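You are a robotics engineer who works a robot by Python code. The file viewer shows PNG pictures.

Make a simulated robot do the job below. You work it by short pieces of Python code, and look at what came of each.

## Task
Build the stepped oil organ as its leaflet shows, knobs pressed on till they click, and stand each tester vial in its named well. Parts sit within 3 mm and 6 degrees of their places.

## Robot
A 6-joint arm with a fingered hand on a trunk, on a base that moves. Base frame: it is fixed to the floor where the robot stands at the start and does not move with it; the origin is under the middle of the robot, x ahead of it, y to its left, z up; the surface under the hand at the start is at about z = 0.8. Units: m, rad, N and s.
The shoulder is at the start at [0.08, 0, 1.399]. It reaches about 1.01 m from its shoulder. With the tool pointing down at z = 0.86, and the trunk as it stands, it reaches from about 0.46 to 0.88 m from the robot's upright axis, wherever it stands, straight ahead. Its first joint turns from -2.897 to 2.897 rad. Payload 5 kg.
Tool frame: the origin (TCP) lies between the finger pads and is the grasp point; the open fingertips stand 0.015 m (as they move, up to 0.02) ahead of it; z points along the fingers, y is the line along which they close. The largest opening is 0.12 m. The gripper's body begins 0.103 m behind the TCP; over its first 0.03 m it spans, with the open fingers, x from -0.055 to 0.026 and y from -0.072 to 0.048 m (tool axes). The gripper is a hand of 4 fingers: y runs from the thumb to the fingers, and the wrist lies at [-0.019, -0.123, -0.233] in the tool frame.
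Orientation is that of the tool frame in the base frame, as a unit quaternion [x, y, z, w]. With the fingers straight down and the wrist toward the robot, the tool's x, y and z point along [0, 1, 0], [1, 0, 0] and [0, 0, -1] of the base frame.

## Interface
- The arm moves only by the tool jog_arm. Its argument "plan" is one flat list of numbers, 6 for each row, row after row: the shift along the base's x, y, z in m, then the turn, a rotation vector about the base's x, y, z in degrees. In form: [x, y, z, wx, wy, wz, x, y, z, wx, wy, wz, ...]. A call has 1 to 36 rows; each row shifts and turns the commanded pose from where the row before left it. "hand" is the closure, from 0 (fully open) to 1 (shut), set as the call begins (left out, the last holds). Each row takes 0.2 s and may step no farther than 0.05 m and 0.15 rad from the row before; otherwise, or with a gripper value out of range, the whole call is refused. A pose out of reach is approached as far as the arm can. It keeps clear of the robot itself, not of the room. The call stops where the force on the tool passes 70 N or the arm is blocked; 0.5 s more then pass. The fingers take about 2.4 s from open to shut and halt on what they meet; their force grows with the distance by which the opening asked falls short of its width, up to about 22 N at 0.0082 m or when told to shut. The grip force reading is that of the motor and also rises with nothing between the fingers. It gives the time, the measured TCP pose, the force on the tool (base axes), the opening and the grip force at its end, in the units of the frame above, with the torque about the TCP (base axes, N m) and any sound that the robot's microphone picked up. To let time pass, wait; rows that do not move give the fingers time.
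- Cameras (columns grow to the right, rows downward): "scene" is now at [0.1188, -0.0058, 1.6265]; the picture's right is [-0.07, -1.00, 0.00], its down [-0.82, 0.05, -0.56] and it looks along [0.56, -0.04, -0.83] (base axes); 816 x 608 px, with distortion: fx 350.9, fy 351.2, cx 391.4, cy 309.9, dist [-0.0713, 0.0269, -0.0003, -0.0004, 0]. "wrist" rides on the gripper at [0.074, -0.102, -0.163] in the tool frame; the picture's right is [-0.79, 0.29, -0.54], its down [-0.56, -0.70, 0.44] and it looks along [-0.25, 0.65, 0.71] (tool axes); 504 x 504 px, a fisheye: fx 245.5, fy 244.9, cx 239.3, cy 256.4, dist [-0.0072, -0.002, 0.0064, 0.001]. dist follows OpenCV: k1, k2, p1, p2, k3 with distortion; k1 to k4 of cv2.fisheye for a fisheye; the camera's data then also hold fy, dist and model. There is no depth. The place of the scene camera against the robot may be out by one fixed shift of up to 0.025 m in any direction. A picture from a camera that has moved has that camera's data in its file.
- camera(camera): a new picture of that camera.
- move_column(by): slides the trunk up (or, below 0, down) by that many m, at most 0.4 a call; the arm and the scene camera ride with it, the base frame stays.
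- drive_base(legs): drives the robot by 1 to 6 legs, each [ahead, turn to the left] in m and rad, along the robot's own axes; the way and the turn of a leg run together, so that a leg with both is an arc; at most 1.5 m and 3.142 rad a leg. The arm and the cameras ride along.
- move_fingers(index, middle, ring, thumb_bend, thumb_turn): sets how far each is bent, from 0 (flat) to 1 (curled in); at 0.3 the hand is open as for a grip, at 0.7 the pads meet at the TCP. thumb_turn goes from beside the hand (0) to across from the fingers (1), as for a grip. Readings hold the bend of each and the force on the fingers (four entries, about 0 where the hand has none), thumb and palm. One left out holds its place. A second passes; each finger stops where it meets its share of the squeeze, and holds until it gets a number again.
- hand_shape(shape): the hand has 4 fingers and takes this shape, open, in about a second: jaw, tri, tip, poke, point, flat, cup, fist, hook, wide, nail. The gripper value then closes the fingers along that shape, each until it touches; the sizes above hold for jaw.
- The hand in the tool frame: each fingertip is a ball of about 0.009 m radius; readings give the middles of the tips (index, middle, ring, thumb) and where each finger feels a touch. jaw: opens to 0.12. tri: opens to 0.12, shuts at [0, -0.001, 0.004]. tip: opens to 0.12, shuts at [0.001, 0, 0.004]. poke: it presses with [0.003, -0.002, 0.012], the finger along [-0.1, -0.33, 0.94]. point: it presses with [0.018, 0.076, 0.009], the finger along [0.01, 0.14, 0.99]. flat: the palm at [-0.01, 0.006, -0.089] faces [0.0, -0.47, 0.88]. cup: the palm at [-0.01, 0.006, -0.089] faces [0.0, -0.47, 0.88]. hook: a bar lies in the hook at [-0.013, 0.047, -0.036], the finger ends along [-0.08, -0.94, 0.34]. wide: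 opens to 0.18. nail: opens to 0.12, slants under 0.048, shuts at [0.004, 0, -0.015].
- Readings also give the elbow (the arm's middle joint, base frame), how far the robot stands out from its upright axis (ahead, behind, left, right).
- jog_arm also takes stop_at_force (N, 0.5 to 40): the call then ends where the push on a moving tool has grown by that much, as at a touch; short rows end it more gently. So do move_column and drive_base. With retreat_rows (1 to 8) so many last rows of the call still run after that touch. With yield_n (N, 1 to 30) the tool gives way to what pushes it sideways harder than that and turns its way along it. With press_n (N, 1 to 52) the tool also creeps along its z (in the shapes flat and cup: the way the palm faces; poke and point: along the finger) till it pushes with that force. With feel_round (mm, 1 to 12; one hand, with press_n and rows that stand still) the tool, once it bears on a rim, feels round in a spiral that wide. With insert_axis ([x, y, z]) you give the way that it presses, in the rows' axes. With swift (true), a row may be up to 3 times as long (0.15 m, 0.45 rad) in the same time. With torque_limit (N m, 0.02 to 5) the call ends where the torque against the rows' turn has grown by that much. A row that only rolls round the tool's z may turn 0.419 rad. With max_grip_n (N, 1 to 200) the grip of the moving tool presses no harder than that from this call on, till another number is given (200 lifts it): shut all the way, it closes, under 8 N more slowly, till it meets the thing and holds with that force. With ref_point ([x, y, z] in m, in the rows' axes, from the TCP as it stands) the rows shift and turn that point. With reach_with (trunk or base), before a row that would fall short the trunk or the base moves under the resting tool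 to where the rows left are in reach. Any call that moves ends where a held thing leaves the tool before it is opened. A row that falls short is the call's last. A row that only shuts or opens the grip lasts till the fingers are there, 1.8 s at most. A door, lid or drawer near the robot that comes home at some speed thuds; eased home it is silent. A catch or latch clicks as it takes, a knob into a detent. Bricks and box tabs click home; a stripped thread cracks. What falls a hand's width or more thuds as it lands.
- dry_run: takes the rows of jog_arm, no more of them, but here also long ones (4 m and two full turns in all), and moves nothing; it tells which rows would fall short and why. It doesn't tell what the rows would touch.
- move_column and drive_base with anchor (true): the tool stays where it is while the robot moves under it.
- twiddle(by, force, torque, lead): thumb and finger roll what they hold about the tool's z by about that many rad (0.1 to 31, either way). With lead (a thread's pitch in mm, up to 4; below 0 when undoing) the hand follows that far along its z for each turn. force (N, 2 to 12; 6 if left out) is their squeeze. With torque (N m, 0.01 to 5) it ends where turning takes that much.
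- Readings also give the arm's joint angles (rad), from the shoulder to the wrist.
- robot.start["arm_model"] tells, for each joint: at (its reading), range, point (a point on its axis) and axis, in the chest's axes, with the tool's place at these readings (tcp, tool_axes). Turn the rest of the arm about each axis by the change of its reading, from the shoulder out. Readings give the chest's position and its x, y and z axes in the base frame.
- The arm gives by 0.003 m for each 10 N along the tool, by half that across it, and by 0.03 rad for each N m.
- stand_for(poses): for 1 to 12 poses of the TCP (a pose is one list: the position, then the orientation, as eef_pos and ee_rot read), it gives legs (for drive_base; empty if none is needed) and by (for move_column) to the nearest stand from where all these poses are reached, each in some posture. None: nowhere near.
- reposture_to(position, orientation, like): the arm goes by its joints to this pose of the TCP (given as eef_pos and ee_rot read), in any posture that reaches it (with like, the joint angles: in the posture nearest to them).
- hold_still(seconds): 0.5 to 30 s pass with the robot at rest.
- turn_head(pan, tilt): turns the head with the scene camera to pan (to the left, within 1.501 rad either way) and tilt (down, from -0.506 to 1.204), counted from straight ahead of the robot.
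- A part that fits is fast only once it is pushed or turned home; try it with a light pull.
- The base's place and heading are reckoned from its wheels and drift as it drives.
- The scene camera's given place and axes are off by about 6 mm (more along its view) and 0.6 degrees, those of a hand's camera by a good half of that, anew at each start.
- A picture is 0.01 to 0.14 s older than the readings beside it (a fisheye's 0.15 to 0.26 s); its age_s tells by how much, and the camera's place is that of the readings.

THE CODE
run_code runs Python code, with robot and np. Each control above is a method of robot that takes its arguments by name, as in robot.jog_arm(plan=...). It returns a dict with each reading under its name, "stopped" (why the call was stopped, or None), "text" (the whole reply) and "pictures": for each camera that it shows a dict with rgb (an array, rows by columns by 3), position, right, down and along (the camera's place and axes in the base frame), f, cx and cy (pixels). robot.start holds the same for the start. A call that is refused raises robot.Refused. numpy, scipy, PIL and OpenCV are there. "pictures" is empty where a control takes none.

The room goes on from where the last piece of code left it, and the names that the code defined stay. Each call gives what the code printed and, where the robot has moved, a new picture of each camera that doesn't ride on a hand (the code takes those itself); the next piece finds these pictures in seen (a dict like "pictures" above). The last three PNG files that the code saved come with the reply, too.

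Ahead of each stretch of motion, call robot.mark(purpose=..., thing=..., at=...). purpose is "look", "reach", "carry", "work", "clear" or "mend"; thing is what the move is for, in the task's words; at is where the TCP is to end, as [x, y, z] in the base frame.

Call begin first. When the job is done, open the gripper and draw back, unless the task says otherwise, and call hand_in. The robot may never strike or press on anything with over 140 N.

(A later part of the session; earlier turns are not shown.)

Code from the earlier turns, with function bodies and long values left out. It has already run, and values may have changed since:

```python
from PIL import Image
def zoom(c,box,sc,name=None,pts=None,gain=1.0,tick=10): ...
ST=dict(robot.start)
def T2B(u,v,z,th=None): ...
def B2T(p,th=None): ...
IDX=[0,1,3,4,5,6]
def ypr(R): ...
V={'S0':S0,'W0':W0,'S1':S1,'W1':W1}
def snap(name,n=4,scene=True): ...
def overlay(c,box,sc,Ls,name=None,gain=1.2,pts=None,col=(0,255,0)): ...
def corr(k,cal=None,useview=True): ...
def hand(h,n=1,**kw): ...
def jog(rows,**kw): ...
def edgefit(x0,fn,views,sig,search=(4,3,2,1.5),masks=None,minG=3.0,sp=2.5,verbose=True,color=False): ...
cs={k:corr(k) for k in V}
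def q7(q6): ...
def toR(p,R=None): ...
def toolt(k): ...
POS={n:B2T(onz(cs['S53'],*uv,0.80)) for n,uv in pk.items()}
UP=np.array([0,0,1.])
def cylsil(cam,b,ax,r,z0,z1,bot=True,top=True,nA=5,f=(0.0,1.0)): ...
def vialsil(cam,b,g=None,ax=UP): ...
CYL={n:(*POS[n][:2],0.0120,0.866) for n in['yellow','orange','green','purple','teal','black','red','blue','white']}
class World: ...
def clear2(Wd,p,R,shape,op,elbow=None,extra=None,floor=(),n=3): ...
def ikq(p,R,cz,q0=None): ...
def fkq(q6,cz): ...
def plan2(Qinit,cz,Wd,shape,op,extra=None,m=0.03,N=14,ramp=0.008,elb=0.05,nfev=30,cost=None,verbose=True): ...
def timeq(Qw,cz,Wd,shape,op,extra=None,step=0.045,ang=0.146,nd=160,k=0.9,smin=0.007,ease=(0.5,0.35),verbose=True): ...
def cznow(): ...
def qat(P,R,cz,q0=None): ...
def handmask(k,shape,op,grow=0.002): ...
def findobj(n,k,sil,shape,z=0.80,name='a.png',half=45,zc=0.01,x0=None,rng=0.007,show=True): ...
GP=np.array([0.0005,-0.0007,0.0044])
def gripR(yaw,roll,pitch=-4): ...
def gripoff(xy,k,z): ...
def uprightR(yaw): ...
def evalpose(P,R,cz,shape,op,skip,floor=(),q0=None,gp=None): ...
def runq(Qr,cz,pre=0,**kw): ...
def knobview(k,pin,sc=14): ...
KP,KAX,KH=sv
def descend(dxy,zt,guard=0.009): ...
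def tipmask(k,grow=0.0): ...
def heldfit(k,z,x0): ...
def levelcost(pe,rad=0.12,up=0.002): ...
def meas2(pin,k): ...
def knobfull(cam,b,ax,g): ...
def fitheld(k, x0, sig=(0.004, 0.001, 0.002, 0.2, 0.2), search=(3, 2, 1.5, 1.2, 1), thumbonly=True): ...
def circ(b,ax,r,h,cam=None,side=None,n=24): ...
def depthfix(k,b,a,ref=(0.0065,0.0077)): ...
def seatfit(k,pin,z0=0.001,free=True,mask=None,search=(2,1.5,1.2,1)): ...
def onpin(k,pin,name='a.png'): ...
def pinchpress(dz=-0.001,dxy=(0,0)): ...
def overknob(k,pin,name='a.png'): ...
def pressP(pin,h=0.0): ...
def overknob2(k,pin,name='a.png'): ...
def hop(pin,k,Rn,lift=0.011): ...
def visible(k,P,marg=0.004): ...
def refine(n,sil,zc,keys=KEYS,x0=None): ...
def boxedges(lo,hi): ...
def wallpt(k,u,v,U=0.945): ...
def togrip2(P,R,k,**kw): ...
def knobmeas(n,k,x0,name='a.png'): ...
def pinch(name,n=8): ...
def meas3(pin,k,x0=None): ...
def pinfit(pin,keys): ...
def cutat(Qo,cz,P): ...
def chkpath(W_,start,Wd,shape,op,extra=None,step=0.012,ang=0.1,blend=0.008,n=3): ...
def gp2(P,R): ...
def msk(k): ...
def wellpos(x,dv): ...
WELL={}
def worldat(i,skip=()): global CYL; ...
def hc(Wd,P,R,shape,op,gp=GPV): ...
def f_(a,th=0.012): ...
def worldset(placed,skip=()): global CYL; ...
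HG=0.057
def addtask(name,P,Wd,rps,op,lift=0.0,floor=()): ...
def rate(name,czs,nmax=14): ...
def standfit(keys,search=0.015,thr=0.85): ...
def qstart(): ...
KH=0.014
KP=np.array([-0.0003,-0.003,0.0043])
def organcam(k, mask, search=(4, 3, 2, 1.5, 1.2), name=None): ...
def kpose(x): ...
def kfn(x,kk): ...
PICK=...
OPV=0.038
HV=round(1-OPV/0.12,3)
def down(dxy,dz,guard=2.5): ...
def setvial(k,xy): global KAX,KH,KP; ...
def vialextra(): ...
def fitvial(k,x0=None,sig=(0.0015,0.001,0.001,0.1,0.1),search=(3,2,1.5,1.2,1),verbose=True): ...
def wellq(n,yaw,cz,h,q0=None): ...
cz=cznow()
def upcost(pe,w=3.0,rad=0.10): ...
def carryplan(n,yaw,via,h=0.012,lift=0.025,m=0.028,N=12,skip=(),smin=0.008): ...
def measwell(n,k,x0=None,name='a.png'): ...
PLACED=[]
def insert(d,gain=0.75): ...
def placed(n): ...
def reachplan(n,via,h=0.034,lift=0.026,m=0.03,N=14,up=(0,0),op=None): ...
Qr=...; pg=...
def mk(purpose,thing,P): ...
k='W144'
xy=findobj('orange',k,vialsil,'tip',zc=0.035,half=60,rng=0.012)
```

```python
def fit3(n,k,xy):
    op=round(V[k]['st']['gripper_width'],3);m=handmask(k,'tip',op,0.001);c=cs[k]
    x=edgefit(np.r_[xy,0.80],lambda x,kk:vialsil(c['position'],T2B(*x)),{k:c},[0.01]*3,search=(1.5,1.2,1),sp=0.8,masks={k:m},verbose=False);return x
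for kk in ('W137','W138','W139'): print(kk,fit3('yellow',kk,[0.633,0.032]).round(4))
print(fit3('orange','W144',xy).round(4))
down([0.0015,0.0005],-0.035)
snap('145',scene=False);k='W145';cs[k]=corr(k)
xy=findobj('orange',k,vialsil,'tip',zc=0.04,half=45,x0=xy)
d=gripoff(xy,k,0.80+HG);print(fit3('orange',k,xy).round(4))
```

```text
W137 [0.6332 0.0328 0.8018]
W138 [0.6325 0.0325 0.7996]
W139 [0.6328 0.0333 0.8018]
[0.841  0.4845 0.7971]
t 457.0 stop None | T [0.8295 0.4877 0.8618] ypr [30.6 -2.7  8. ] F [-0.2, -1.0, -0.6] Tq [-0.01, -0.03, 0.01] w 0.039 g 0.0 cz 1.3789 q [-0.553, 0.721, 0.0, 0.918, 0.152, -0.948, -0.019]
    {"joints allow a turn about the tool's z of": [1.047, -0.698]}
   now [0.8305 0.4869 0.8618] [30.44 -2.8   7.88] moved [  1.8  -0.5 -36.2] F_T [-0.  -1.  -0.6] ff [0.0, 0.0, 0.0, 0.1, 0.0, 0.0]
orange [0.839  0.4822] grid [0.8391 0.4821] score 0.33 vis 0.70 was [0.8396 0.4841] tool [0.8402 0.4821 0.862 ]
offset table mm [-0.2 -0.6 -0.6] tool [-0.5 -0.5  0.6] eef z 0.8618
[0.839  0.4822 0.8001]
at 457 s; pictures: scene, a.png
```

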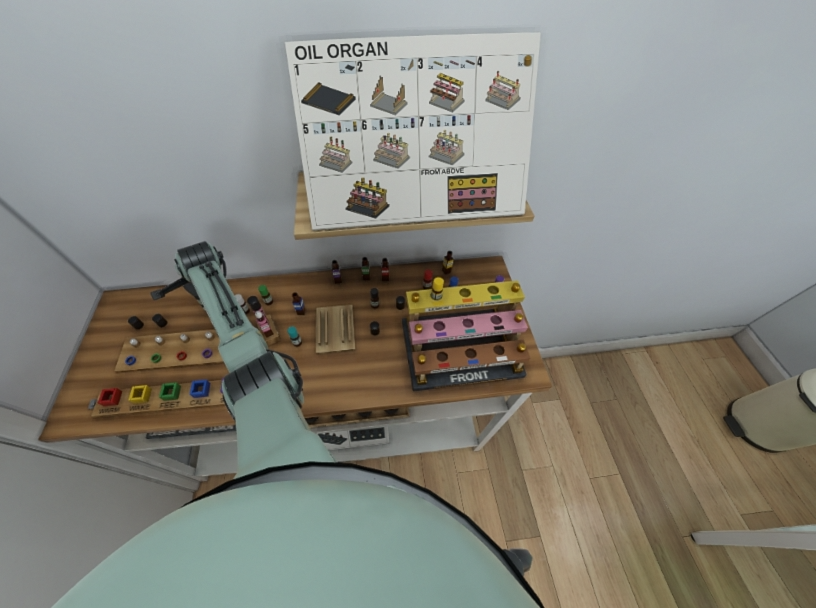

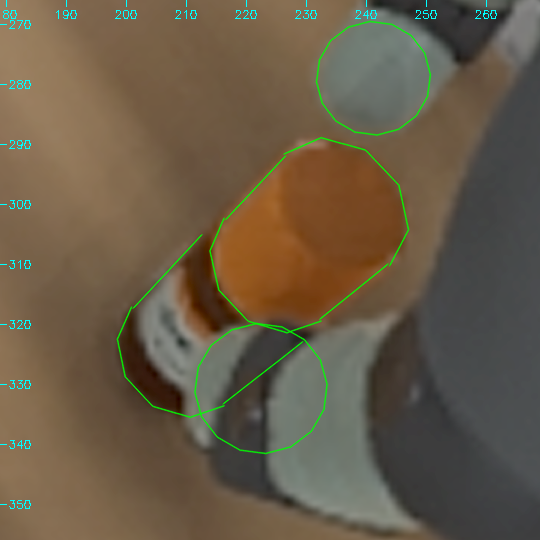

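```python
def vpinch(n,name,xy,gn=6):
    hand(1.0,2,max_grip_n=gn);snap(name,scene=False);k='W'+name;cs[k]=corr(k);print(ST.get('touch'))
    xy=findobj(n,k,vialsil,'tip',zc=0.04,half=45,x0=np.array(xy),name='b.png',rng=0.004);setvial(k,xy);CYL.pop(n,None);return k,xy
k,xy=vpinch('orange','146',xy)
Qr,ph=carryplan('orange',-70,[((0.76,0.42,1.0),20),((0.66,0.2,1.04),-10),((0.62,-0.05,1.05),-45),((0.65,-0.17,1.05),-62)],N=16)
```

```text
t 458.7 stop None | T [0.8295 0.4877 0.8619] ypr [30.6 -2.7  8. ] F [-0.7, -0.1, 0.5] Tq [0.01, 0.01, 0.04] w 0.0173 g 6.5 cz 1.3789 q [-0.553, 0.721, 0.0, 0.918, 0.152, -0.948, -0.019]
    {'mean force': [-0.22, -0.17, 0.1], 'touch': [[0.0013, 0.01, 0.0051], None, None, [-0.0012, -0.0111, 0.0038]], "joints allow a turn about the tool's z of": [1.047, -0.698]}
   now [0.8305 0.4869 0.8619] [30.44 -2.82  7.88] ff [5.3, 0.0, 0.0, 0.0, 5.4, 0.0] tips [[0.0015, 0.0175, 0.0049], [-0.0112, -0.0053, -0.0598], [-0.0324, -0.0086, -0.0713], [-0.0008, -0.019, 0.0032]] bend [0.63, 0.96, 0.98, 0.64, 1.0]
[[0.0013, 0.01, 0.0051], None, None, [-0.0012, -0.0111, 0.0038]]
orange [0.8396 0.4823] grid [0.839  0.4817] score 0.30 vis 0.50 was [0.839  0.4822] tool [0.8403 0.4821 0.8621]
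KP [-0.0001 -0.0007  0.0044] KAX [ 0.137  0.049 -0.989] KH 0.0577 touch mid [ 0.0001 -0.0006  0.0044]
opt 4.1s 0.65
rows 32 len 0.82 table -4@0%(62) shY 9@100%(62) wshelf 19@100%(8) yellow 24@90%(62) pk2 25@49%(62) pk1 27@45%(62) q6 -1.94 q4 0.91
   [0.84  0.482 0.862] [30. -3.  8.] tilt nan table -4(62) wall 41(26) [-0.56  0.72  0.91  0.15 -0.95 -0.01]
   [0.839 0.482 0.874] [30. -3.  8.] tilt nan table 8(62) wall 42(26) [-0.56  0.72  0.95  0.14 -0.98 -0.01]
   [0.834 0.476 0.902] [29. -3.  8.] tilt nan table 37(62) wall 48(26) [-0.55  0.7   1.08  0.13 -1.08  0.02]
   [0.792 0.431 0.944] [25. -3.  8.] tilt nan white 40(62) board 52(62) [-0.54  0.55  1.47  0.07 -1.32  0.11]
   [0.749 0.381 0.985] [18. -3.  8.] tilt nan pk1 40(62) pk2 58(62) [-0.52  0.45  1.78  0.01 -1.52  0.2 ]
   [0.721 0.339 1.006] [13. -3.  8.] tilt nan pk1 28(62) pk2 28(62) [-0.5   0.38  1.97 -0.03 -1.64  0.25]
   [0.702 0.298 1.015] [ 8. -3.  8.] tilt nan pk2 28(62) pk1 43(62) [-0.46  0.33  2.09 -0.07 -1.71  0.29]
   [0.684 0.245 1.02 ] [ 0. -3.  8.] tilt nan wshelf 26(37) pk2 55(62) [-0.4   0.27  2.21 -0.12 -1.78  0.32]
   [0.672 0.2   1.023] [-6. -3.  8.] tilt nan wshelf 27(17) leaf 51(37) [-0.34  0.23  2.29 -0.15 -1.82  0.35]
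   [0.662 0.145 1.027] [-14.  -3.   8.] tilt nan wshelf 36(8) leaf 53(8) [-0.25  0.2   2.36 -0.19 -1.86  0.38]
   [0.652 0.072 1.032] [-26.  -3.   8.] tilt nan wshelf 49(8) leaf 64(8) [-0.13  0.18  2.41 -0.25 -1.9   0.41]
   [ 0.643 -0.007  1.036] [-39.  -3.   8.] tilt 0 shY 48(62) wshelf 61(8) [ 0.02  0.18  2.42 -0.31 -1.93  0.45]
   [ 0.64  -0.066  1.041] [-49.  -3.   8.] tilt 1 shY 29(62) pinL3 33(62) [ 0.12  0.21  2.39 -0.36 -1.94  0.48]
   [ 0.644 -0.119  1.046] [-58.  -4.   8.] tilt 1 yellow 28(62) shY 30(62) [ 0.21  0.26  2.33 -0.41 -1.94  0.52]
   [ 0.662 -0.159  1.049] [-65.  -4.   8.] tilt 1 yellow 25(62) shY 26(62) [ 0.26  0.33  2.23 -0.44 -1.91  0.58]
   [ 0.688 -0.187  1.038] [-69.  -3.   8.] tilt 0 shY 16(62) wshelf 28(8) [ 0.28  0.38  2.09 -0.46 -1.86  0.65]
   [ 0.697 -0.192  1.031] [-70.  -3.   8.] tilt nan shY 9(62) wshelf 19(8) [ 0.28  0.4   2.05 -0.46 -1.84  0.67]
at 459 s; pictures: scene, b.png
```

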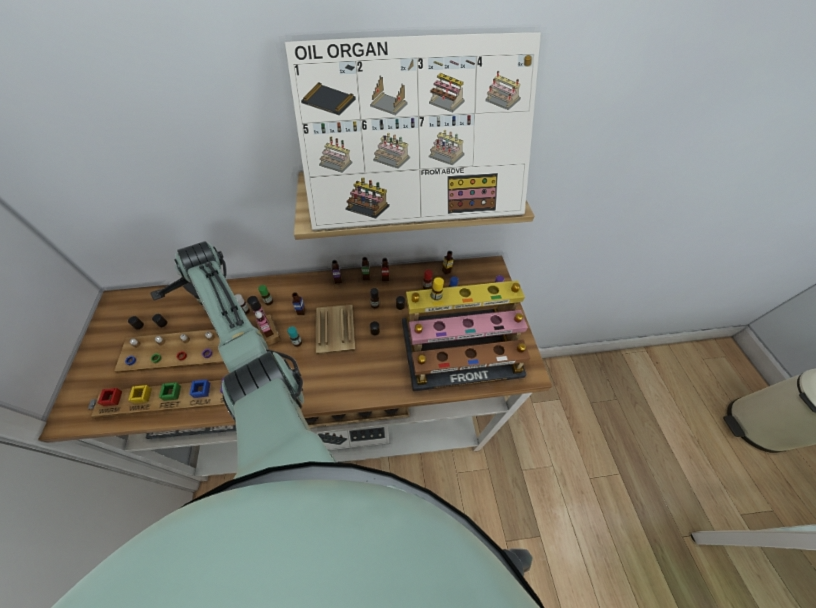

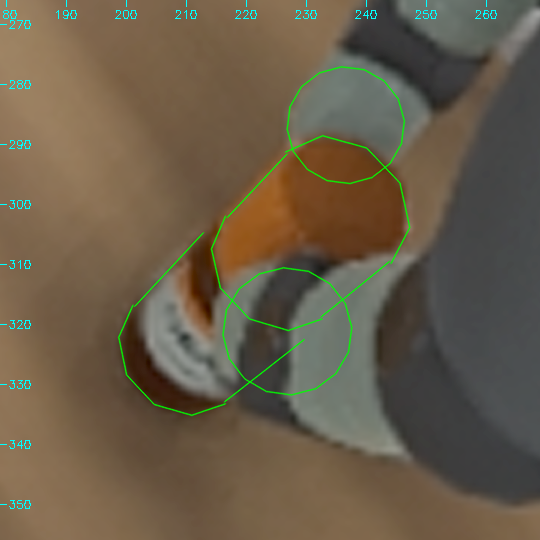

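```python
mk('carry','orange tester vial',ph-[0,0,0.024])
ok=runq(np.vstack([Qr,Qr[-1:]]),cz)
snap('147');k='W147'
d,x,a=measwell('orange',k)
```

```text
t 465.4 stop None | T [ 0.6925 -0.1872  1.0306] ypr [-68.9  -2.8   8. ] F [0.9, 0.7, -0.1] Tq [-0.01, -0.03, 0.02] w 0.0169 g 6.0 cz 1.3789 q [0.286, 0.391, 0.0, 2.051, -0.454, -1.836, 0.663]
    {'touch': [[0.0014, 0.0104, 0.0052], None, None, [-0.0014, -0.0105, 0.0038]], "joints allow a turn about the tool's z of": [0.349, -2.094]}
edgefit n 570 med 0.18 inl 0.88
W147 cam shift [ 6.2 -0.5  0.2] [0.35 0.15 0.14]
edgefit n 98 med 0.13 inl 0.91
W147 x [-0.     -0.0003  0.0042  0.0115  0.0176] axis [-0.01  -0.013  1.   ] tilt 0.9 bottom [ 0.6921 -0.1927  0.9703]
well - vial bottom mm [  5.7   1.5 -13. ] nominal [  6.    2.4 -12.7] touch [[0.0014, 0.0104, 0.0052], None, None, [-0.0014, -0.0105, 0.0038]]
at 465 s; pictures: scene, a.png
```

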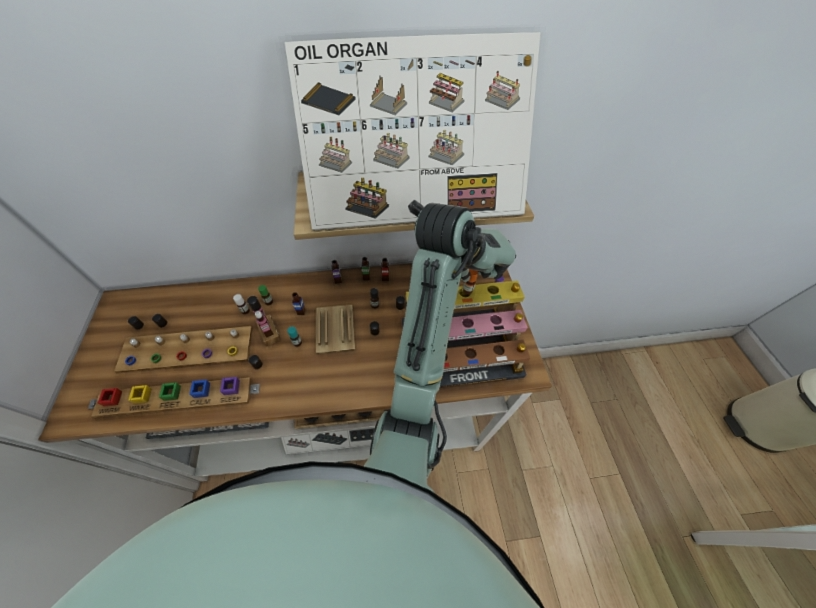

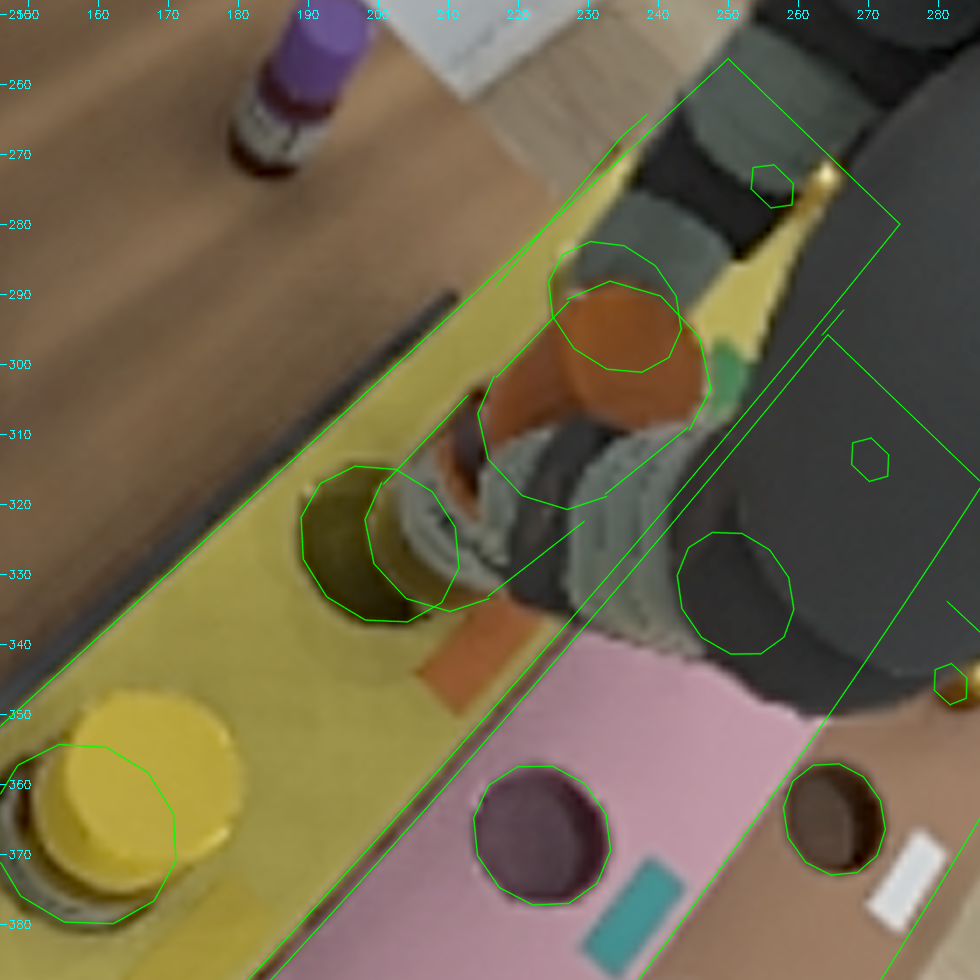

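```python
jog([[0.003,0.001,-0.002],[0.002,0.0008,-0.004],[0,0,-0.002],[0,0,0]])
snap('148',scene=False);k='W148'
d,x,a=measwell('orange',k,x)
if np.hypot(*d[:2])<0.0025 and -d[2]>0.001:
    insert(d)
    snap('149',scene=False);k='W149';d,x,a=measwell('orange',k,x,name='b.png')
```

```text
t 466.3 stop None | T [ 0.6966 -0.1857  1.0237] ypr [-68.9  -2.9   8. ] F [-0.2, 1.1, -1.0] Tq [0.01, 0.02, 0.02] w 0.0169 g 5.5 cz 1.3789 q [0.281, 0.382, 0.0, 2.03, -0.454, -1.81, 0.679]
    {'touch': [[0.0006, 0.0121, 0.0044], None, None, [-0.001, -0.0099, 0.0037]], "joints allow a turn about the tool's z of": [0.349, -2.094]}
   now [ 0.6963 -0.187   1.0232] [-68.95  -3.01   7.95] moved [ 4.3  0.2 -8.3] F_T [-0.4  1.  -1. ] ff [5.4, 0.0, 0.1, 0.0, 5.2, 0.1]
edgefit n 530 med 0.18 inl 0.85
W148 cam shift [ 4.4 -1.6 -0.4] [0.48 0.4  0.06]
edgefit n 98 med 0.13 inl 0.87
W148 x [ 0.     -0.0003  0.0042  0.0091  0.0225] axis [-0.011 -0.015  1.   ] tilt 1.1 bottom [ 0.6993 -0.1917  0.9628]
well - vial bottom mm [-1.6  0.4 -5.5] nominal [-1.4  1.6 -5.2] touch [[0.0006, 0.0121, 0.0044], None, None, [-0.001, -0.0099, 0.0037]]
t 468.9 stop stopped in row 10: the force on the tool changed by as much as was asked; the commanded pose now lies on the row's line, as far along as the tool got | T [ 0.6964 -0.1864  1.0076] ypr [-68.9  -2.9   8. ] F [0.2, 0.9, 1.1] Tq [-0.04, 0.0, 0.01] w 0.0169 g 6.2 cz 1.3789 q [0.281, 0.356, 0.0, 2.016, -0.45, -1.772, 0.698]
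    {'touch': [[0.001, 0.011, 0.0053], None, None, [-0.0011, -0.01, 0.0037]], "joints allow a turn about the tool's z of": [0.524, -2.094], 'stopped in row 10': "the force on the tool changed by as much as was asked; the commanded pose now lies on the row's line, as far along as the tool got"}
   now [ 0.6966 -0.1864  1.0069] [-69.03  -3.14   8.04] moved [  0.3   0.6 -16.3] F_T [0.  0.9 1.1] ff [5.4, 0.0, 0.0, 0.1, 5.4, 0.1]
went down 16.1 of 17.5 None
edgefit n 558 med 0.18 inl 0.82
W149 cam shift [ 5.9 -0.6  0.9] [ 0.35  0.42 -0.05]
edgefit n 94 med 0.27 inl 0.81
W149 x [ 0.0002 -0.0006  0.0037 -0.0098 -0.0407] axis [-0.018  0.051  0.999] tilt 3.1 bottom [ 0.6987 -0.1951  0.9454]
well - vial bottom mm [-1.   3.8 11.9] nominal [-0.6  1.5 12.7] touch [[0.001, 0.011, 0.0053], None, None, [-0.0011, -0.01, 0.0037]]
at 469 s; pictures: scene, a.png, b.png
```

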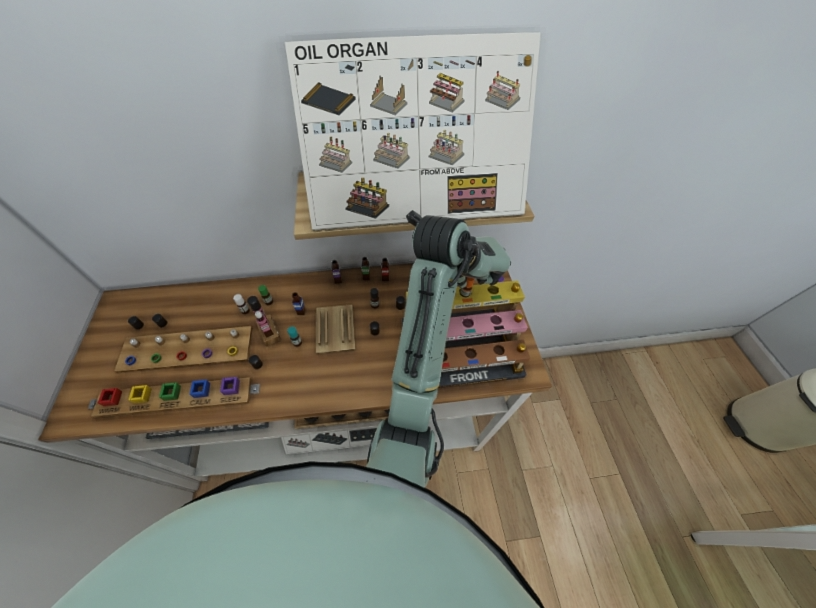

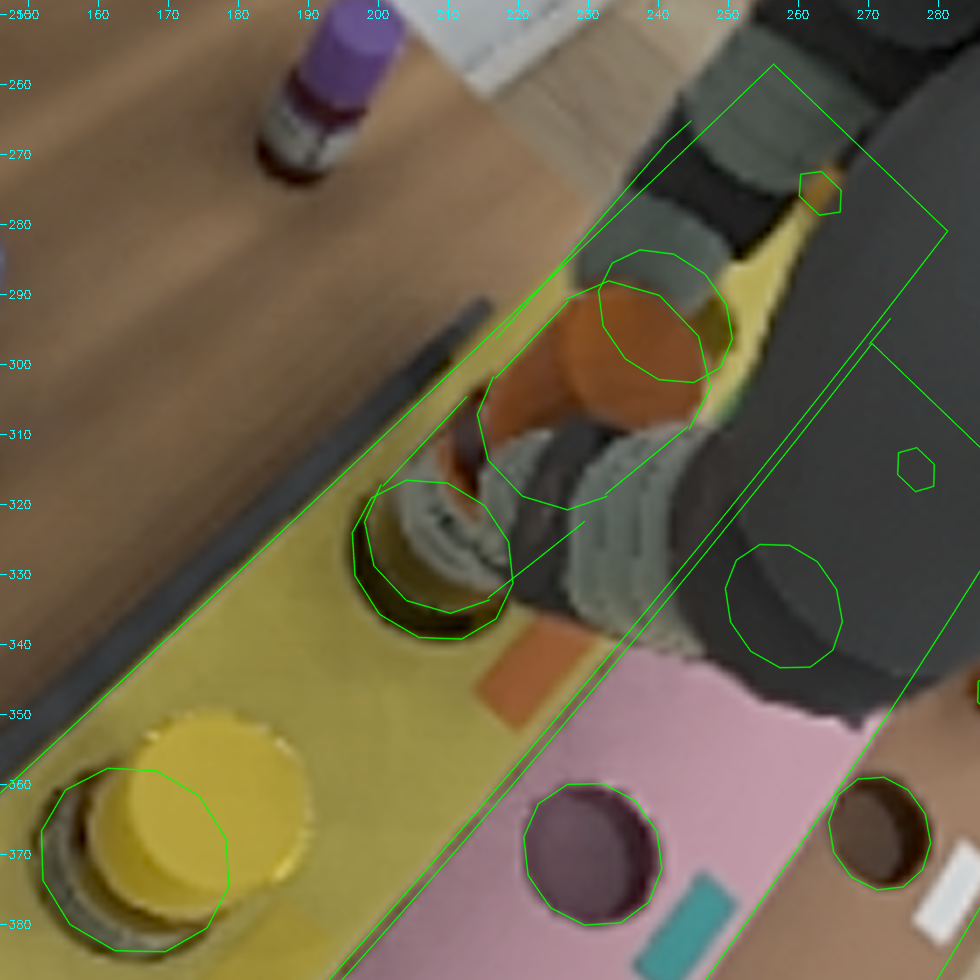

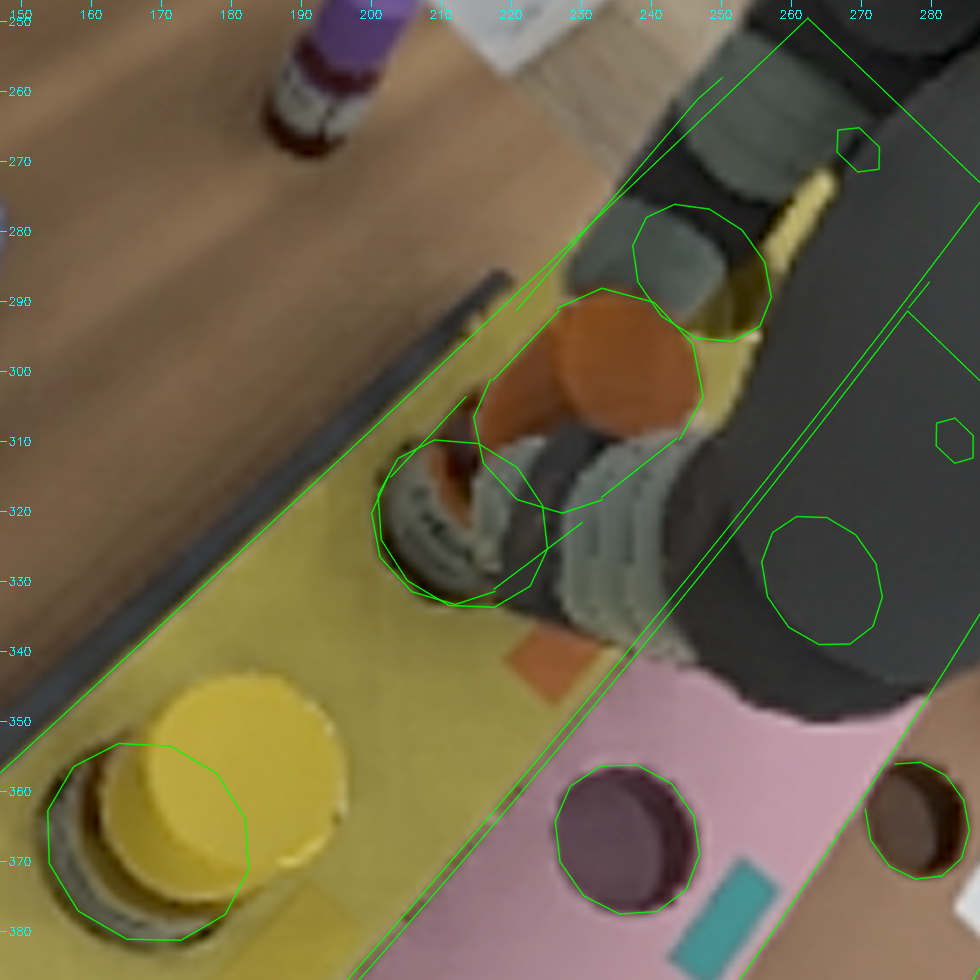

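```python
robot.mark(purpose='clear',thing='orange tester vial',at=[float(v) for v in np.array(ST['eef_pos'])+[-0.01,0,0.036]])
hand(HV,1);placed('orange')
for n in ('green','white'):
    for kk in ('W144','W145'):
        findobj(n,kk,vialsil,'tip',zc=0.03,show=False,rng=0.01)
kk='W144';Ls=[]
for n in ('green','white','pk1','pk2','bBlue','bPurp','c1','teal'):
    u,v,r,zt=CYL[n];Ls+=cylsil(cs[kk]['position'],T2B(u,v,0.8),UP,r,0,zt-0.8)
Image.fromarray(overlay(cs[kk],(200,360,440,504),5,Ls,gain=1.4)).save('a.png')
Qr,pg=reachplan('green',[((0.66,-0.05,1.05),(-60,5,-3)),((0.67,0.2,1.03),(-40,5,-3)),((0.78,0.31,1.0),(-40,8,-3))],lift=0.036,up=(-0.010,-0.0035))
```

```text
t 470.6 stop None | T [ 0.6965 -0.1866  1.0073] ypr [-68.9  -2.9   8. ] F [0.7, 0.1, 0.5] Tq [0.01, -0.01, 0.02] w 0.0367 g 0.1 cz 1.3789 q [0.281, 0.354, 0.0, 2.016, -0.45, -1.772, 0.7]
    {'mean force': [0.03, 0.11, 0.21], "joints allow a turn about the tool's z of": [0.524, -2.094]}
   now [ 0.6966 -0.1866  1.0066] [-69.04  -3.14   8.02] ff [0.0, 0.1, 0.1, 0.1, 0.2, 0.0] tips [[-0.0001, 0.0278, 0.005], [-0.0108, -0.0048, -0.0561], [-0.033, -0.0085, -0.0656], [0.0001, -0.0291, 0.0033]] bend [0.56, 0.93, 0.95, 0.57, 1.0]
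green [0.847  0.3181] grid [0.8465 0.319 ] score 0.38 vis 1.00 was [0.846  0.3145] tool [0.8385 0.4826 0.8982]
green [0.8471 0.3153] grid [0.8465 0.3155] score 0.37 vis 1.00 was [0.846  0.3145] tool [0.8402 0.4821 0.862 ]
white [0.8235 0.3817] grid [0.8232 0.3818] score 0.39 vis 1.00 was [0.8212 0.3793] tool [0.8385 0.4826 0.8982]
white [0.8232 0.3794] grid [0.8227 0.3798] score 0.38 vis 1.00 was [0.8212 0.3793] tool [0.8402 0.4821 0.862 ]
via short 0.009035663779790983
via short 0.002898747526427832
opt 2.9s 0.391
rows 28 len 0.63 orange 4@1%(27) yellow 14@0%(29) wshelf 19@2%(8) green 21@100%(27) pk1 26@98%(31) leaf 29@0%(51) q6 -1.93 q4 1.23
   [ 0.702 -0.193  1.007] [-69.  -3.   8.] orange 6(27) yellow 14(29) [ 0.28  0.36  2.01 -0.45 -1.77  0.7 ]
   [ 0.699 -0.196  1.018] [-70.  -3.   8.] orange 4(27) wshelf 20(35) [ 0.29  0.38  2.03 -0.45 -1.8   0.68]
   [ 0.696 -0.198  1.033] [-69.  -3.   8.] orange 13(27) wshelf 21(8) [ 0.3   0.4   2.05 -0.45 -1.84  0.65]
   [ 0.687 -0.17   1.051] [-69.  -4.   8.] orange 28(0) wshelf 29(6) [ 0.24  0.38  2.13 -0.49 -1.89  0.65]
   [ 0.683 -0.119  1.054] [-66.  -6.   8.] wshelf 32(6) yellow 33(0) [ 0.12  0.35  2.2  -0.56 -1.92  0.66]
   [ 0.681 -0.068  1.047] [-63.  -6.   7.] yellow 30(0) wshelf 32(6) [ 0.    0.31  2.23 -0.62 -1.93  0.68]
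   [ 0.68  -0.016  1.027] [-59.  -6.   5.] wshelf 31(8) pinL3 46(0) [-0.13  0.27  2.21 -0.67 -1.93  0.72]
   [0.685 0.03  1.003] [-56.  -6.   3.] wshelf 29(35) leaf 48(35) [-0.23  0.25  2.15 -0.71 -1.92  0.77]
   [0.699 0.075 0.981] [-53.  -6.   1.] wshelf 32(35) leaf 51(35) [-0.33  0.27  2.06 -0.72 -1.88  0.83]
   [0.723 0.12  0.962] [-50.  -6.   1.] wshelf 30(41) leaf 50(41) [-0.41  0.3   1.93 -0.72 -1.83  0.9 ]
   [0.753 0.16  0.95 ] [-48.  -6.   2.] wshelf 31(44) leaf 58(42) [-0.45  0.37  1.79 -0.71 -1.77  0.97]
   [0.797 0.207 0.941] [-46.  -5.   4.] bBlue 41(27) wshelf 45(46) [-0.49  0.46  1.61 -0.67 -1.69  1.06]
   [0.835 0.255 0.929] [-44.  -4.   7.] pk1 29(29) bBlue 46(27) [-0.51  0.55  1.42 -0.63 -1.58  1.15]
   [0.848 0.295 0.908] [-41.  -3.   8.] pk1 26(30) green 30(27) [-0.55  0.59  1.28 -0.61 -1.49  1.2 ]
   [0.846 0.313 0.895] [-40.  -3.   8.] green 21(27) pk1 26(31) [-0.57  0.6   1.23 -0.6  -1.45  1.21]
grip (np.float64(0.020236151740447298), 'white 20(29) pk1 22(32) bBlue 32(22)', array([-0.572 ,  0.5905,  0.    ,  1.1527, -0.6123, -1.3776,  1.267 ]))
at 471 s; pictures: scene, a.png
```

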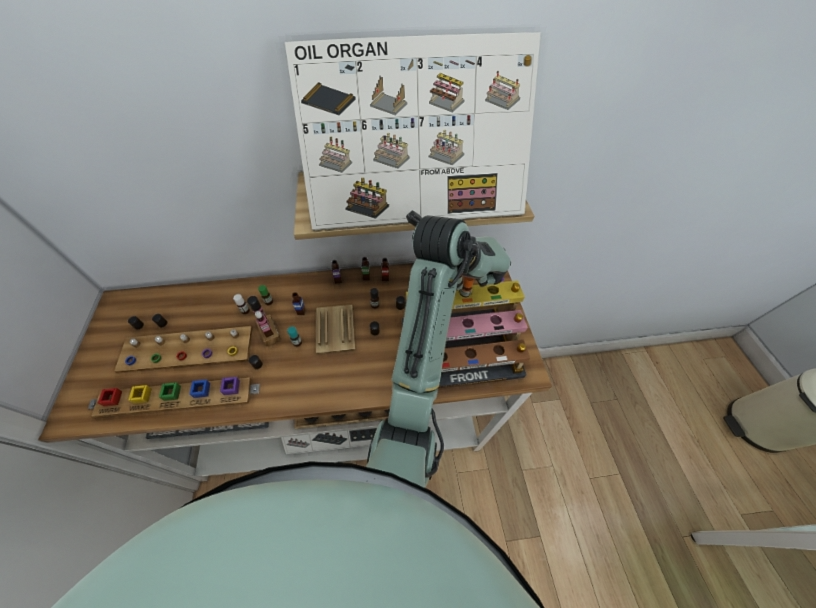

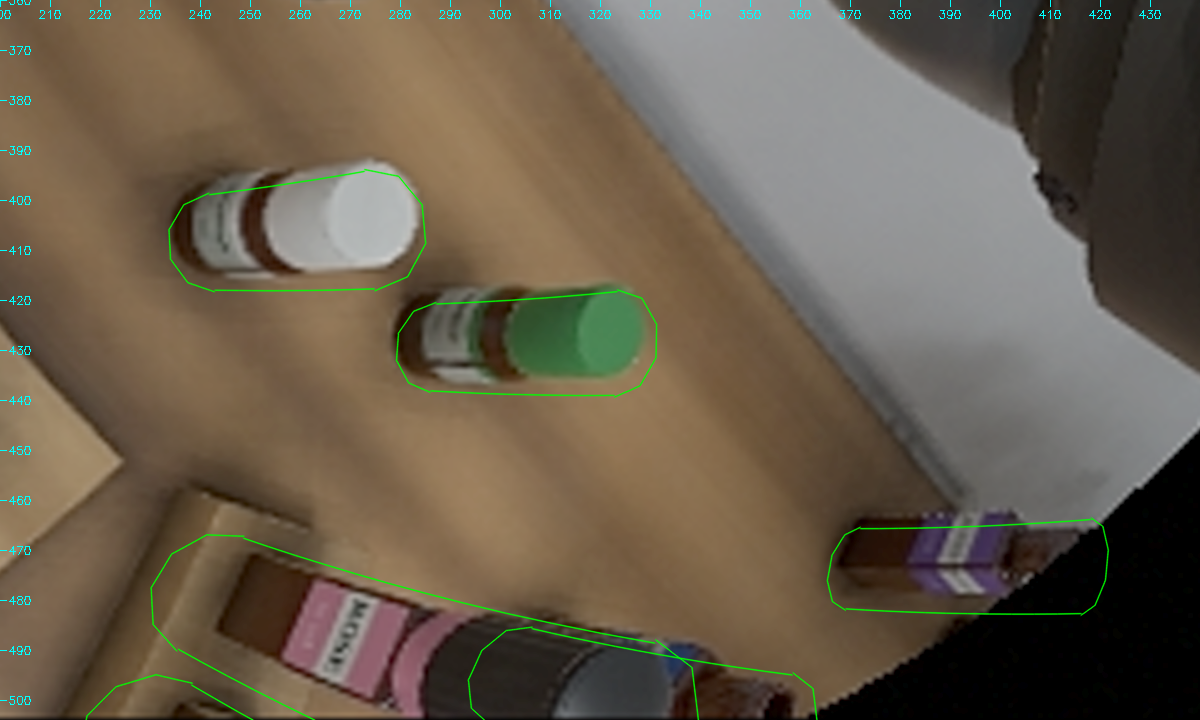

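```python
def vhover(n,name,Qr,pg,rng=0.01):
    mk('reach',n+' tester vial',pg)
    ok=runq(np.vstack([Qr,Qr[-1:]]),cznow())
    snap(name);k='W'+name;cs[k]=corr(k)
    xy=findobj(n,k,vialsil,'tip',zc=0.035,half=60,rng=rng)
    d=gripoff(xy,k,0.80+HG);print(fit3(n,k,xy).round(4))
    Image.fromarray(zoom(V[k],(0,0,504,504),2,gain=1.3,tick=50)).save('b.png');return k,xy,d
k,xy,d=vhover('green','150',Qr,pg)
```

```text
t 476.7 stop None | T [0.8348 0.323  0.8948] ypr [-39.7  -2.9   8. ] F [0.4, -0.8, -0.1] Tq [-0.03, -0.01, 0.03] w 0.0367 g 0.1 cz 1.3789 q [-0.578, 0.602, 0.0, 1.229, -0.607, -1.457, 1.225]
    {"joints allow a turn about the tool's z of": [0.873, -2.618]}
green [0.846  0.3164] grid [0.845 0.317] score 0.35 vis 0.79 was [0.846  0.3145] tool [0.844  0.3158 0.8943]
offset table mm [  1.6  -0.5 -32.9] tool [-3.9 -0.  32.7] eef z 0.8948
[0.8466 0.3154 0.7978]
at 477 s; pictures: scene, a.png, b.png
```

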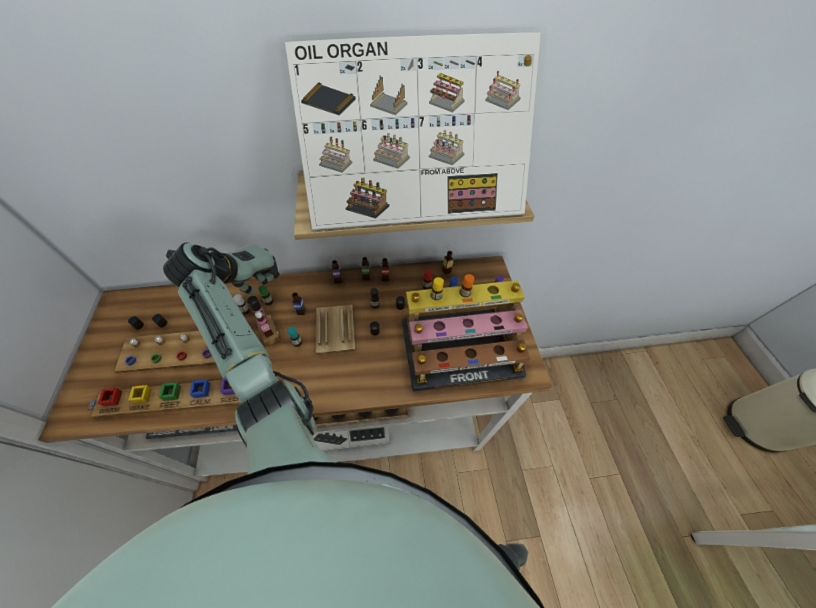

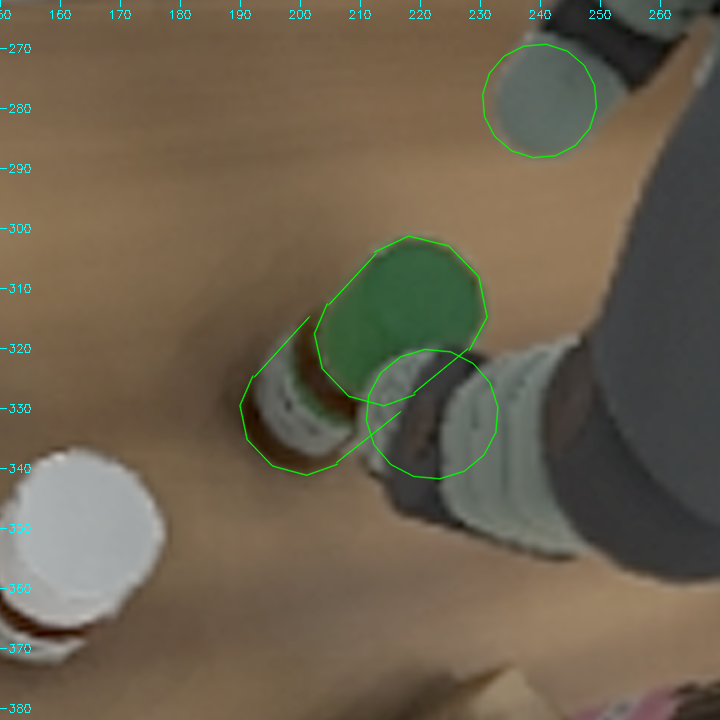

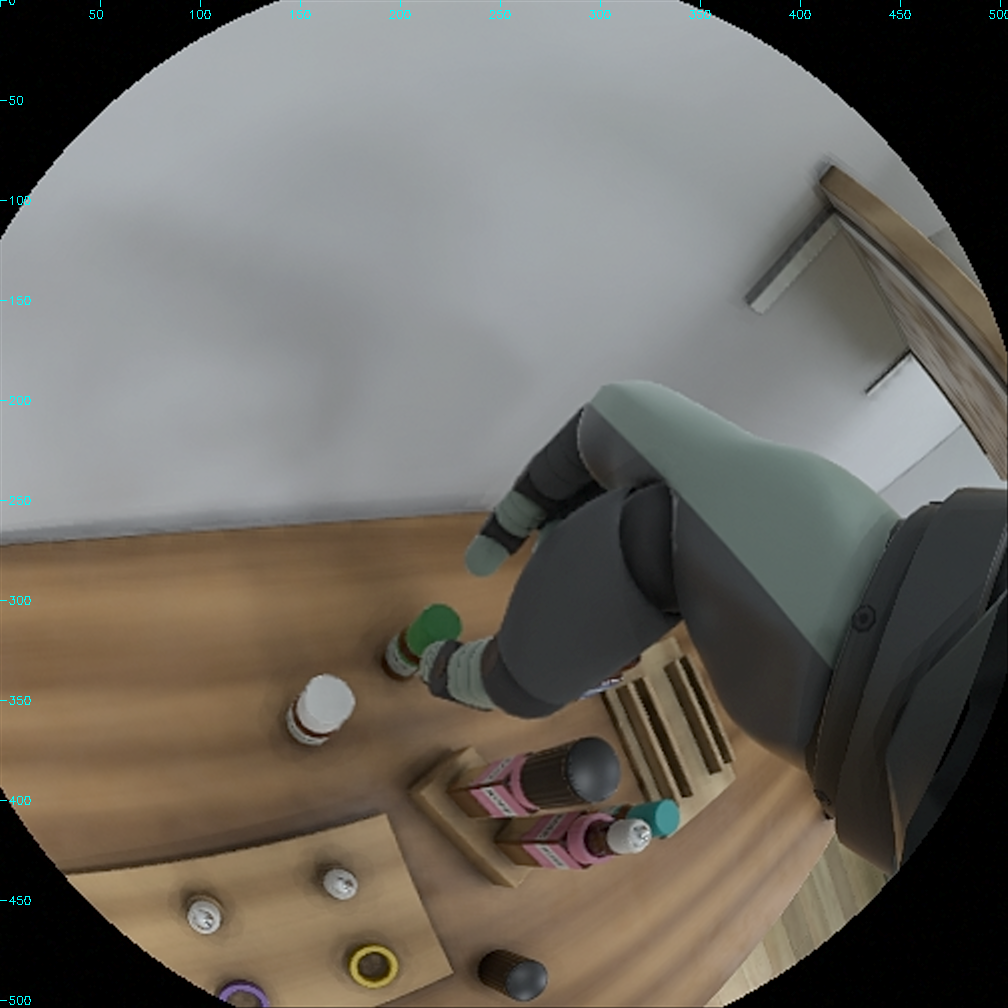

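```python
def vdown(n,name,xy,d,gain=0.8):
    down([d[0]*gain,d[1]*gain],d[2]+0.0008)
    return vcheck(n,name,xy)
def vcheck(n,name,xy):
    snap(name,scene=False);k='W'+name;cs[k]=corr(k)
    xy=findobj(n,k,vialsil,'tip',zc=0.04,half=45,x0=np.array(xy))
    d=gripoff(xy,k,0.80+HG);x3=fit3(n,k,xy);print(x3.round(4));p,R=toolt(k)
    dh=R.T@T2B(d[0],d[1],0);print('horizontal, tool axes',(dh*1000).round(1))
    return k,xy,d,(abs(dh[0])<0.0012 and abs(dh[1])<0.0025 and abs(d[2])<0.003)
k,xy,d,good=vdown('green','151',xy,d)
if good: k,xy=vpinch('green','152',xy)
```

```text
t 478.0 stop None | T [0.8375 0.3226 0.8611] ypr [-39.4  -3.    8.1] F [0.6, 0.2, 0.1] Tq [-0.02, -0.05, 0.03] w 0.0367 g 0.2 cz 1.3789 q [-0.576, 0.597, 0.0, 1.141, -0.614, -1.381, 1.278]
    {"joints allow a turn about the tool's z of": [0.698, -2.443]}
   now [0.8366 0.3228 0.8616] [-39.45  -3.03   7.92] moved [  1.7   0.5 -32.5] F_T [0.6 0.3 0.1] ff [0.1, 0.1, 0.0, 0.0, 0.2, 0.0]
green [0.8452 0.3175] grid [0.845  0.3179] score 0.34 vis 0.67 was [0.846  0.3164] tool [0.8457 0.3163 0.8618]
offset table mm [-0.9  0.1 -0.5] tool [-0.5 -0.8  0.4] eef z 0.8611
[0.8459 0.3165 0.798 ]
horizontal, tool axes [-0.5 -0.7 -0.1]
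t 479.7 stop None | T [0.8374 0.3226 0.8611] ypr [-39.5  -3.1   8. ] F [-0.5, 0.3, -0.1] Tq [0.01, 0.01, 0.03] w 0.0155 g 6.0 cz 1.3789 q [-0.576, 0.597, 0.0, 1.143, -0.614, -1.381, 1.278]
    {'mean force': [-0.05, -0.07, -0.02], 'touch': [[-0.0002, 0.0086, 0.0054], None, None, [0.0001, -0.0128, 0.0045]], "joints allow a turn about the tool's z of": [0.698, -2.443]}
   now [0.8365 0.3228 0.8616] [-39.46  -3.03   7.93] ff [5.6, 0.0, 0.1, 0.0, 5.7, 0.0] tips [[0.001, 0.0153, 0.0054], [-0.0111, -0.0039, -0.0634], [-0.0336, -0.008, -0.073], [-0.0002, -0.0208, 0.0024]] bend [0.65, 0.97, 0.99, 0.63, 1.0]
[[-0.0002, 0.0086, 0.0054], None, None, [0.0001, -0.0128, 0.0045]]
green [0.8451 0.317 ] grid [0.8447 0.3175] score 0.29 vis 0.49 was [0.8452 0.3175] tool [0.8456 0.3163 0.8618]
KP [-0.0005 -0.0011  0.0049] KAX [ 0.138  0.052 -0.989] KH 0.0567 touch mid [-0.0001 -0.0021  0.0049]
at 480 s; pictures: scene, a.png, b.png
```

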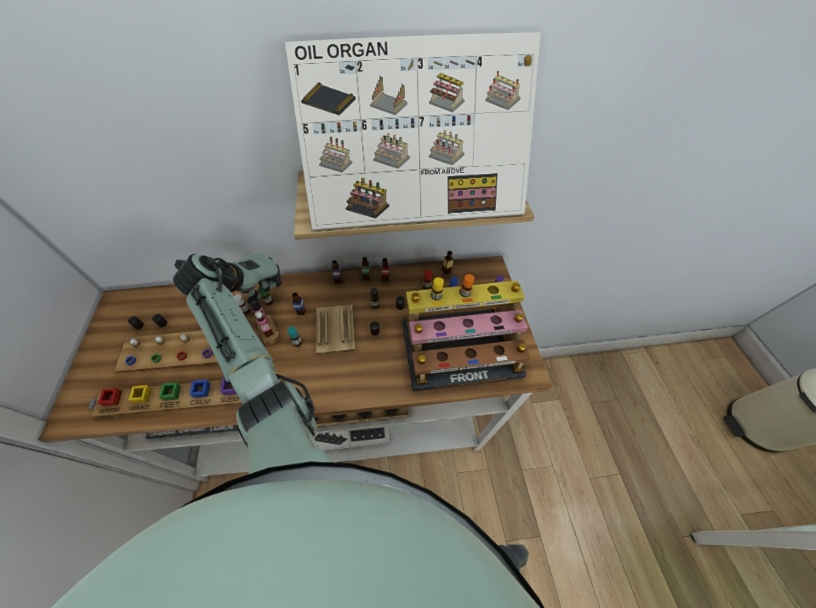

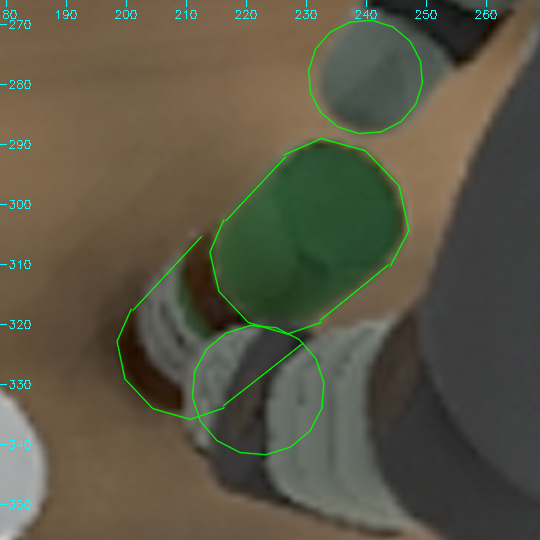

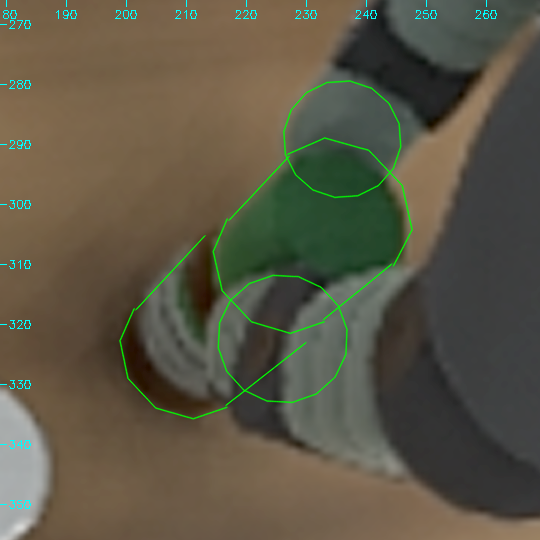

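```python
BIAS=np.array([0.0045,0.002,0.0])
def wellq(n,yaw,cz,h,q0=None):
    R=uprightR(yaw);P=T2B(*(np.array(WELL[n])+BIAS+[0,0,h]));p=P-R@(KP-KAX*KH);q,e=ikq(p,R,cz,None if q0 is None else q7(q0))
    if e>1e-3: print('short',e)
    return q[IDX],p,R
import warnings;warnings.filterwarnings('ignore')
KAX=KAX/np.linalg.norm(KAX)
Qr,ph=carryplan('green',-70,[((0.83,0.27,0.96),-42),((0.72,0.13,0.97),-45),((0.63,-0.03,1.04),-45),((0.64,-0.22,1.05),-62)],N=16,h=0.010)
```

```text
opt 1.5s 0.545
rows 33 len 0.74 table -4@0%(62) shY 6@100%(62) wshelf 14@100%(8) white 22@0%(29) pk1 24@0%(33) orange 25@91%(62) q6 -1.94 q4 1.14
   [0.846 0.316 0.862] [-40.  -3.   8.] tilt nan table -4(62) white 22(29) [-0.58  0.6   1.14 -0.62 -1.38  1.28]
   [0.847 0.316 0.873] [-40.  -3.   8.] tilt nan table 8(62) pk1 26(32) [-0.58  0.6   1.17 -0.61 -1.41  1.26]
   [0.844 0.312 0.902] [-40.  -3.   8.] tilt nan pk1 28(31) table 37(62) [-0.57  0.6   1.25 -0.61 -1.47  1.21]
   [0.828 0.292 0.94 ] [-40.  -3.   8.] tilt 0 pk1 27(28) bBlue 47(62) [-0.56  0.56  1.44 -0.6  -1.58  1.12]
   [0.797 0.267 0.967] [-40.  -3.   8.] tilt 0 bBlue 27(62) pk1 29(62) [-0.54  0.49  1.64 -0.59 -1.69  1.03]
   [0.765 0.235 0.976] [-40.  -3.   8.] tilt 0 bBlue 28(62) wshelf 33(40) [-0.52  0.41  1.81 -0.59 -1.75  0.96]
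   [0.733 0.196 0.976] [-40.  -3.   8.] tilt nan wshelf 26(38) bBlue 52(62) [-0.47  0.32  1.96 -0.58 -1.78  0.9 ]
   [0.709 0.158 0.978] [-41.  -3.   8.] tilt nan wshelf 30(38) leaf 50(35) [-0.41  0.25  2.07 -0.56 -1.81  0.84]
   [0.686 0.108 0.99 ] [-42.  -3.   8.] tilt nan wshelf 35(35) leaf 55(35) [-0.32  0.2   2.2  -0.53 -1.84  0.76]
   [0.663 0.045 1.009] [-45.  -3.   8.] tilt nan wshelf 48(8) leaf 66(35) [-0.17  0.17  2.31 -0.48 -1.89  0.66]
   [ 0.644 -0.024  1.027] [-50.  -3.   8.] tilt nan shY 31(62) pinL2 44(62) [-0.    0.18  2.38 -0.44 -1.93  0.58]
   [ 0.638 -0.067  1.034] [-54.  -3.   8.] tilt nan shY 26(62) pinL3 33(62) [ 0.1   0.2   2.38 -0.42 -1.94  0.55]
   [ 0.636 -0.117  1.041] [-59.  -3.   8.] tilt 0 shY 32(62) yellow 37(62) [ 0.21  0.24  2.35 -0.41 -1.94  0.54]
   [ 0.64  -0.174  1.046] [-65.  -3.   7.] tilt 0 shY 33(62) orange 36(62) [ 0.31  0.3   2.27 -0.41 -1.92  0.54]
   [ 0.658 -0.22   1.047] [-68.  -3.   8.] tilt 0 orange 25(62) shY 26(62) [ 0.38  0.37  2.15 -0.4  -1.88  0.56]
   [ 0.686 -0.247  1.04 ] [-70.  -3.   8.] tilt 0 shY 18(62) wshelf 31(8) [ 0.41  0.42  2.02 -0.39 -1.8   0.59]
   [ 0.701 -0.257  1.03 ] [-70.  -3.   8.] tilt nan shY 8(62) wshelf 16(8) [ 0.41  0.44  1.95 -0.38 -1.76  0.61]
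at 480 s; pictures: none, as the robot has not moved
```

```python
def vcarry(n,name,Qr,ph):
    mk('carry',n+' tester vial',ph-[0,0,0.022])
    ok=runq(np.vstack([Qr,Qr[-1:]]),cznow())
    snap(name);k='W'+name
    return (k,)+measwell(n,k)
k,d,x,a=vcarry('green','153',Qr,ph)
```

```text
t 486.7 stop None | T [ 0.6986 -0.2547  1.0296] ypr [-69.2  -2.8   7.9] F [-0.4, -0.1, -1.1] Tq [0.01, -0.02, 0.02] w 0.0155 g 6.2 cz 1.3789 q [0.417, 0.45, 0.0, 1.941, -0.372, -1.758, 0.604]
    {'touch': [[0.0014, 0.0081, 0.0049], None, None, [0.0006, -0.0129, 0.0044]], "joints allow a turn about the tool's z of": [0.524, -2.094]}
edgefit n 684 med 0.17 inl 0.9
W153 cam shift [5.7 0.2 0.5] [0.18 0.3  0.05]
edgefit n 96 med 0.15 inl 0.92
W153 x [-0.0006 -0.0018  0.0057  0.0159 -0.0067] axis [-0.02   0.002  1.   ] tilt 1.2 bottom [ 0.6982 -0.2596  0.9682]
well - vial bottom mm [  0.2   0.3 -11.3] nominal [  1.    0.9 -12.1] touch [[0.0014, 0.0081, 0.0049], None, None, [0.0006, -0.0129, 0.0044]]
at 487 s; pictures: scene, a.png
```

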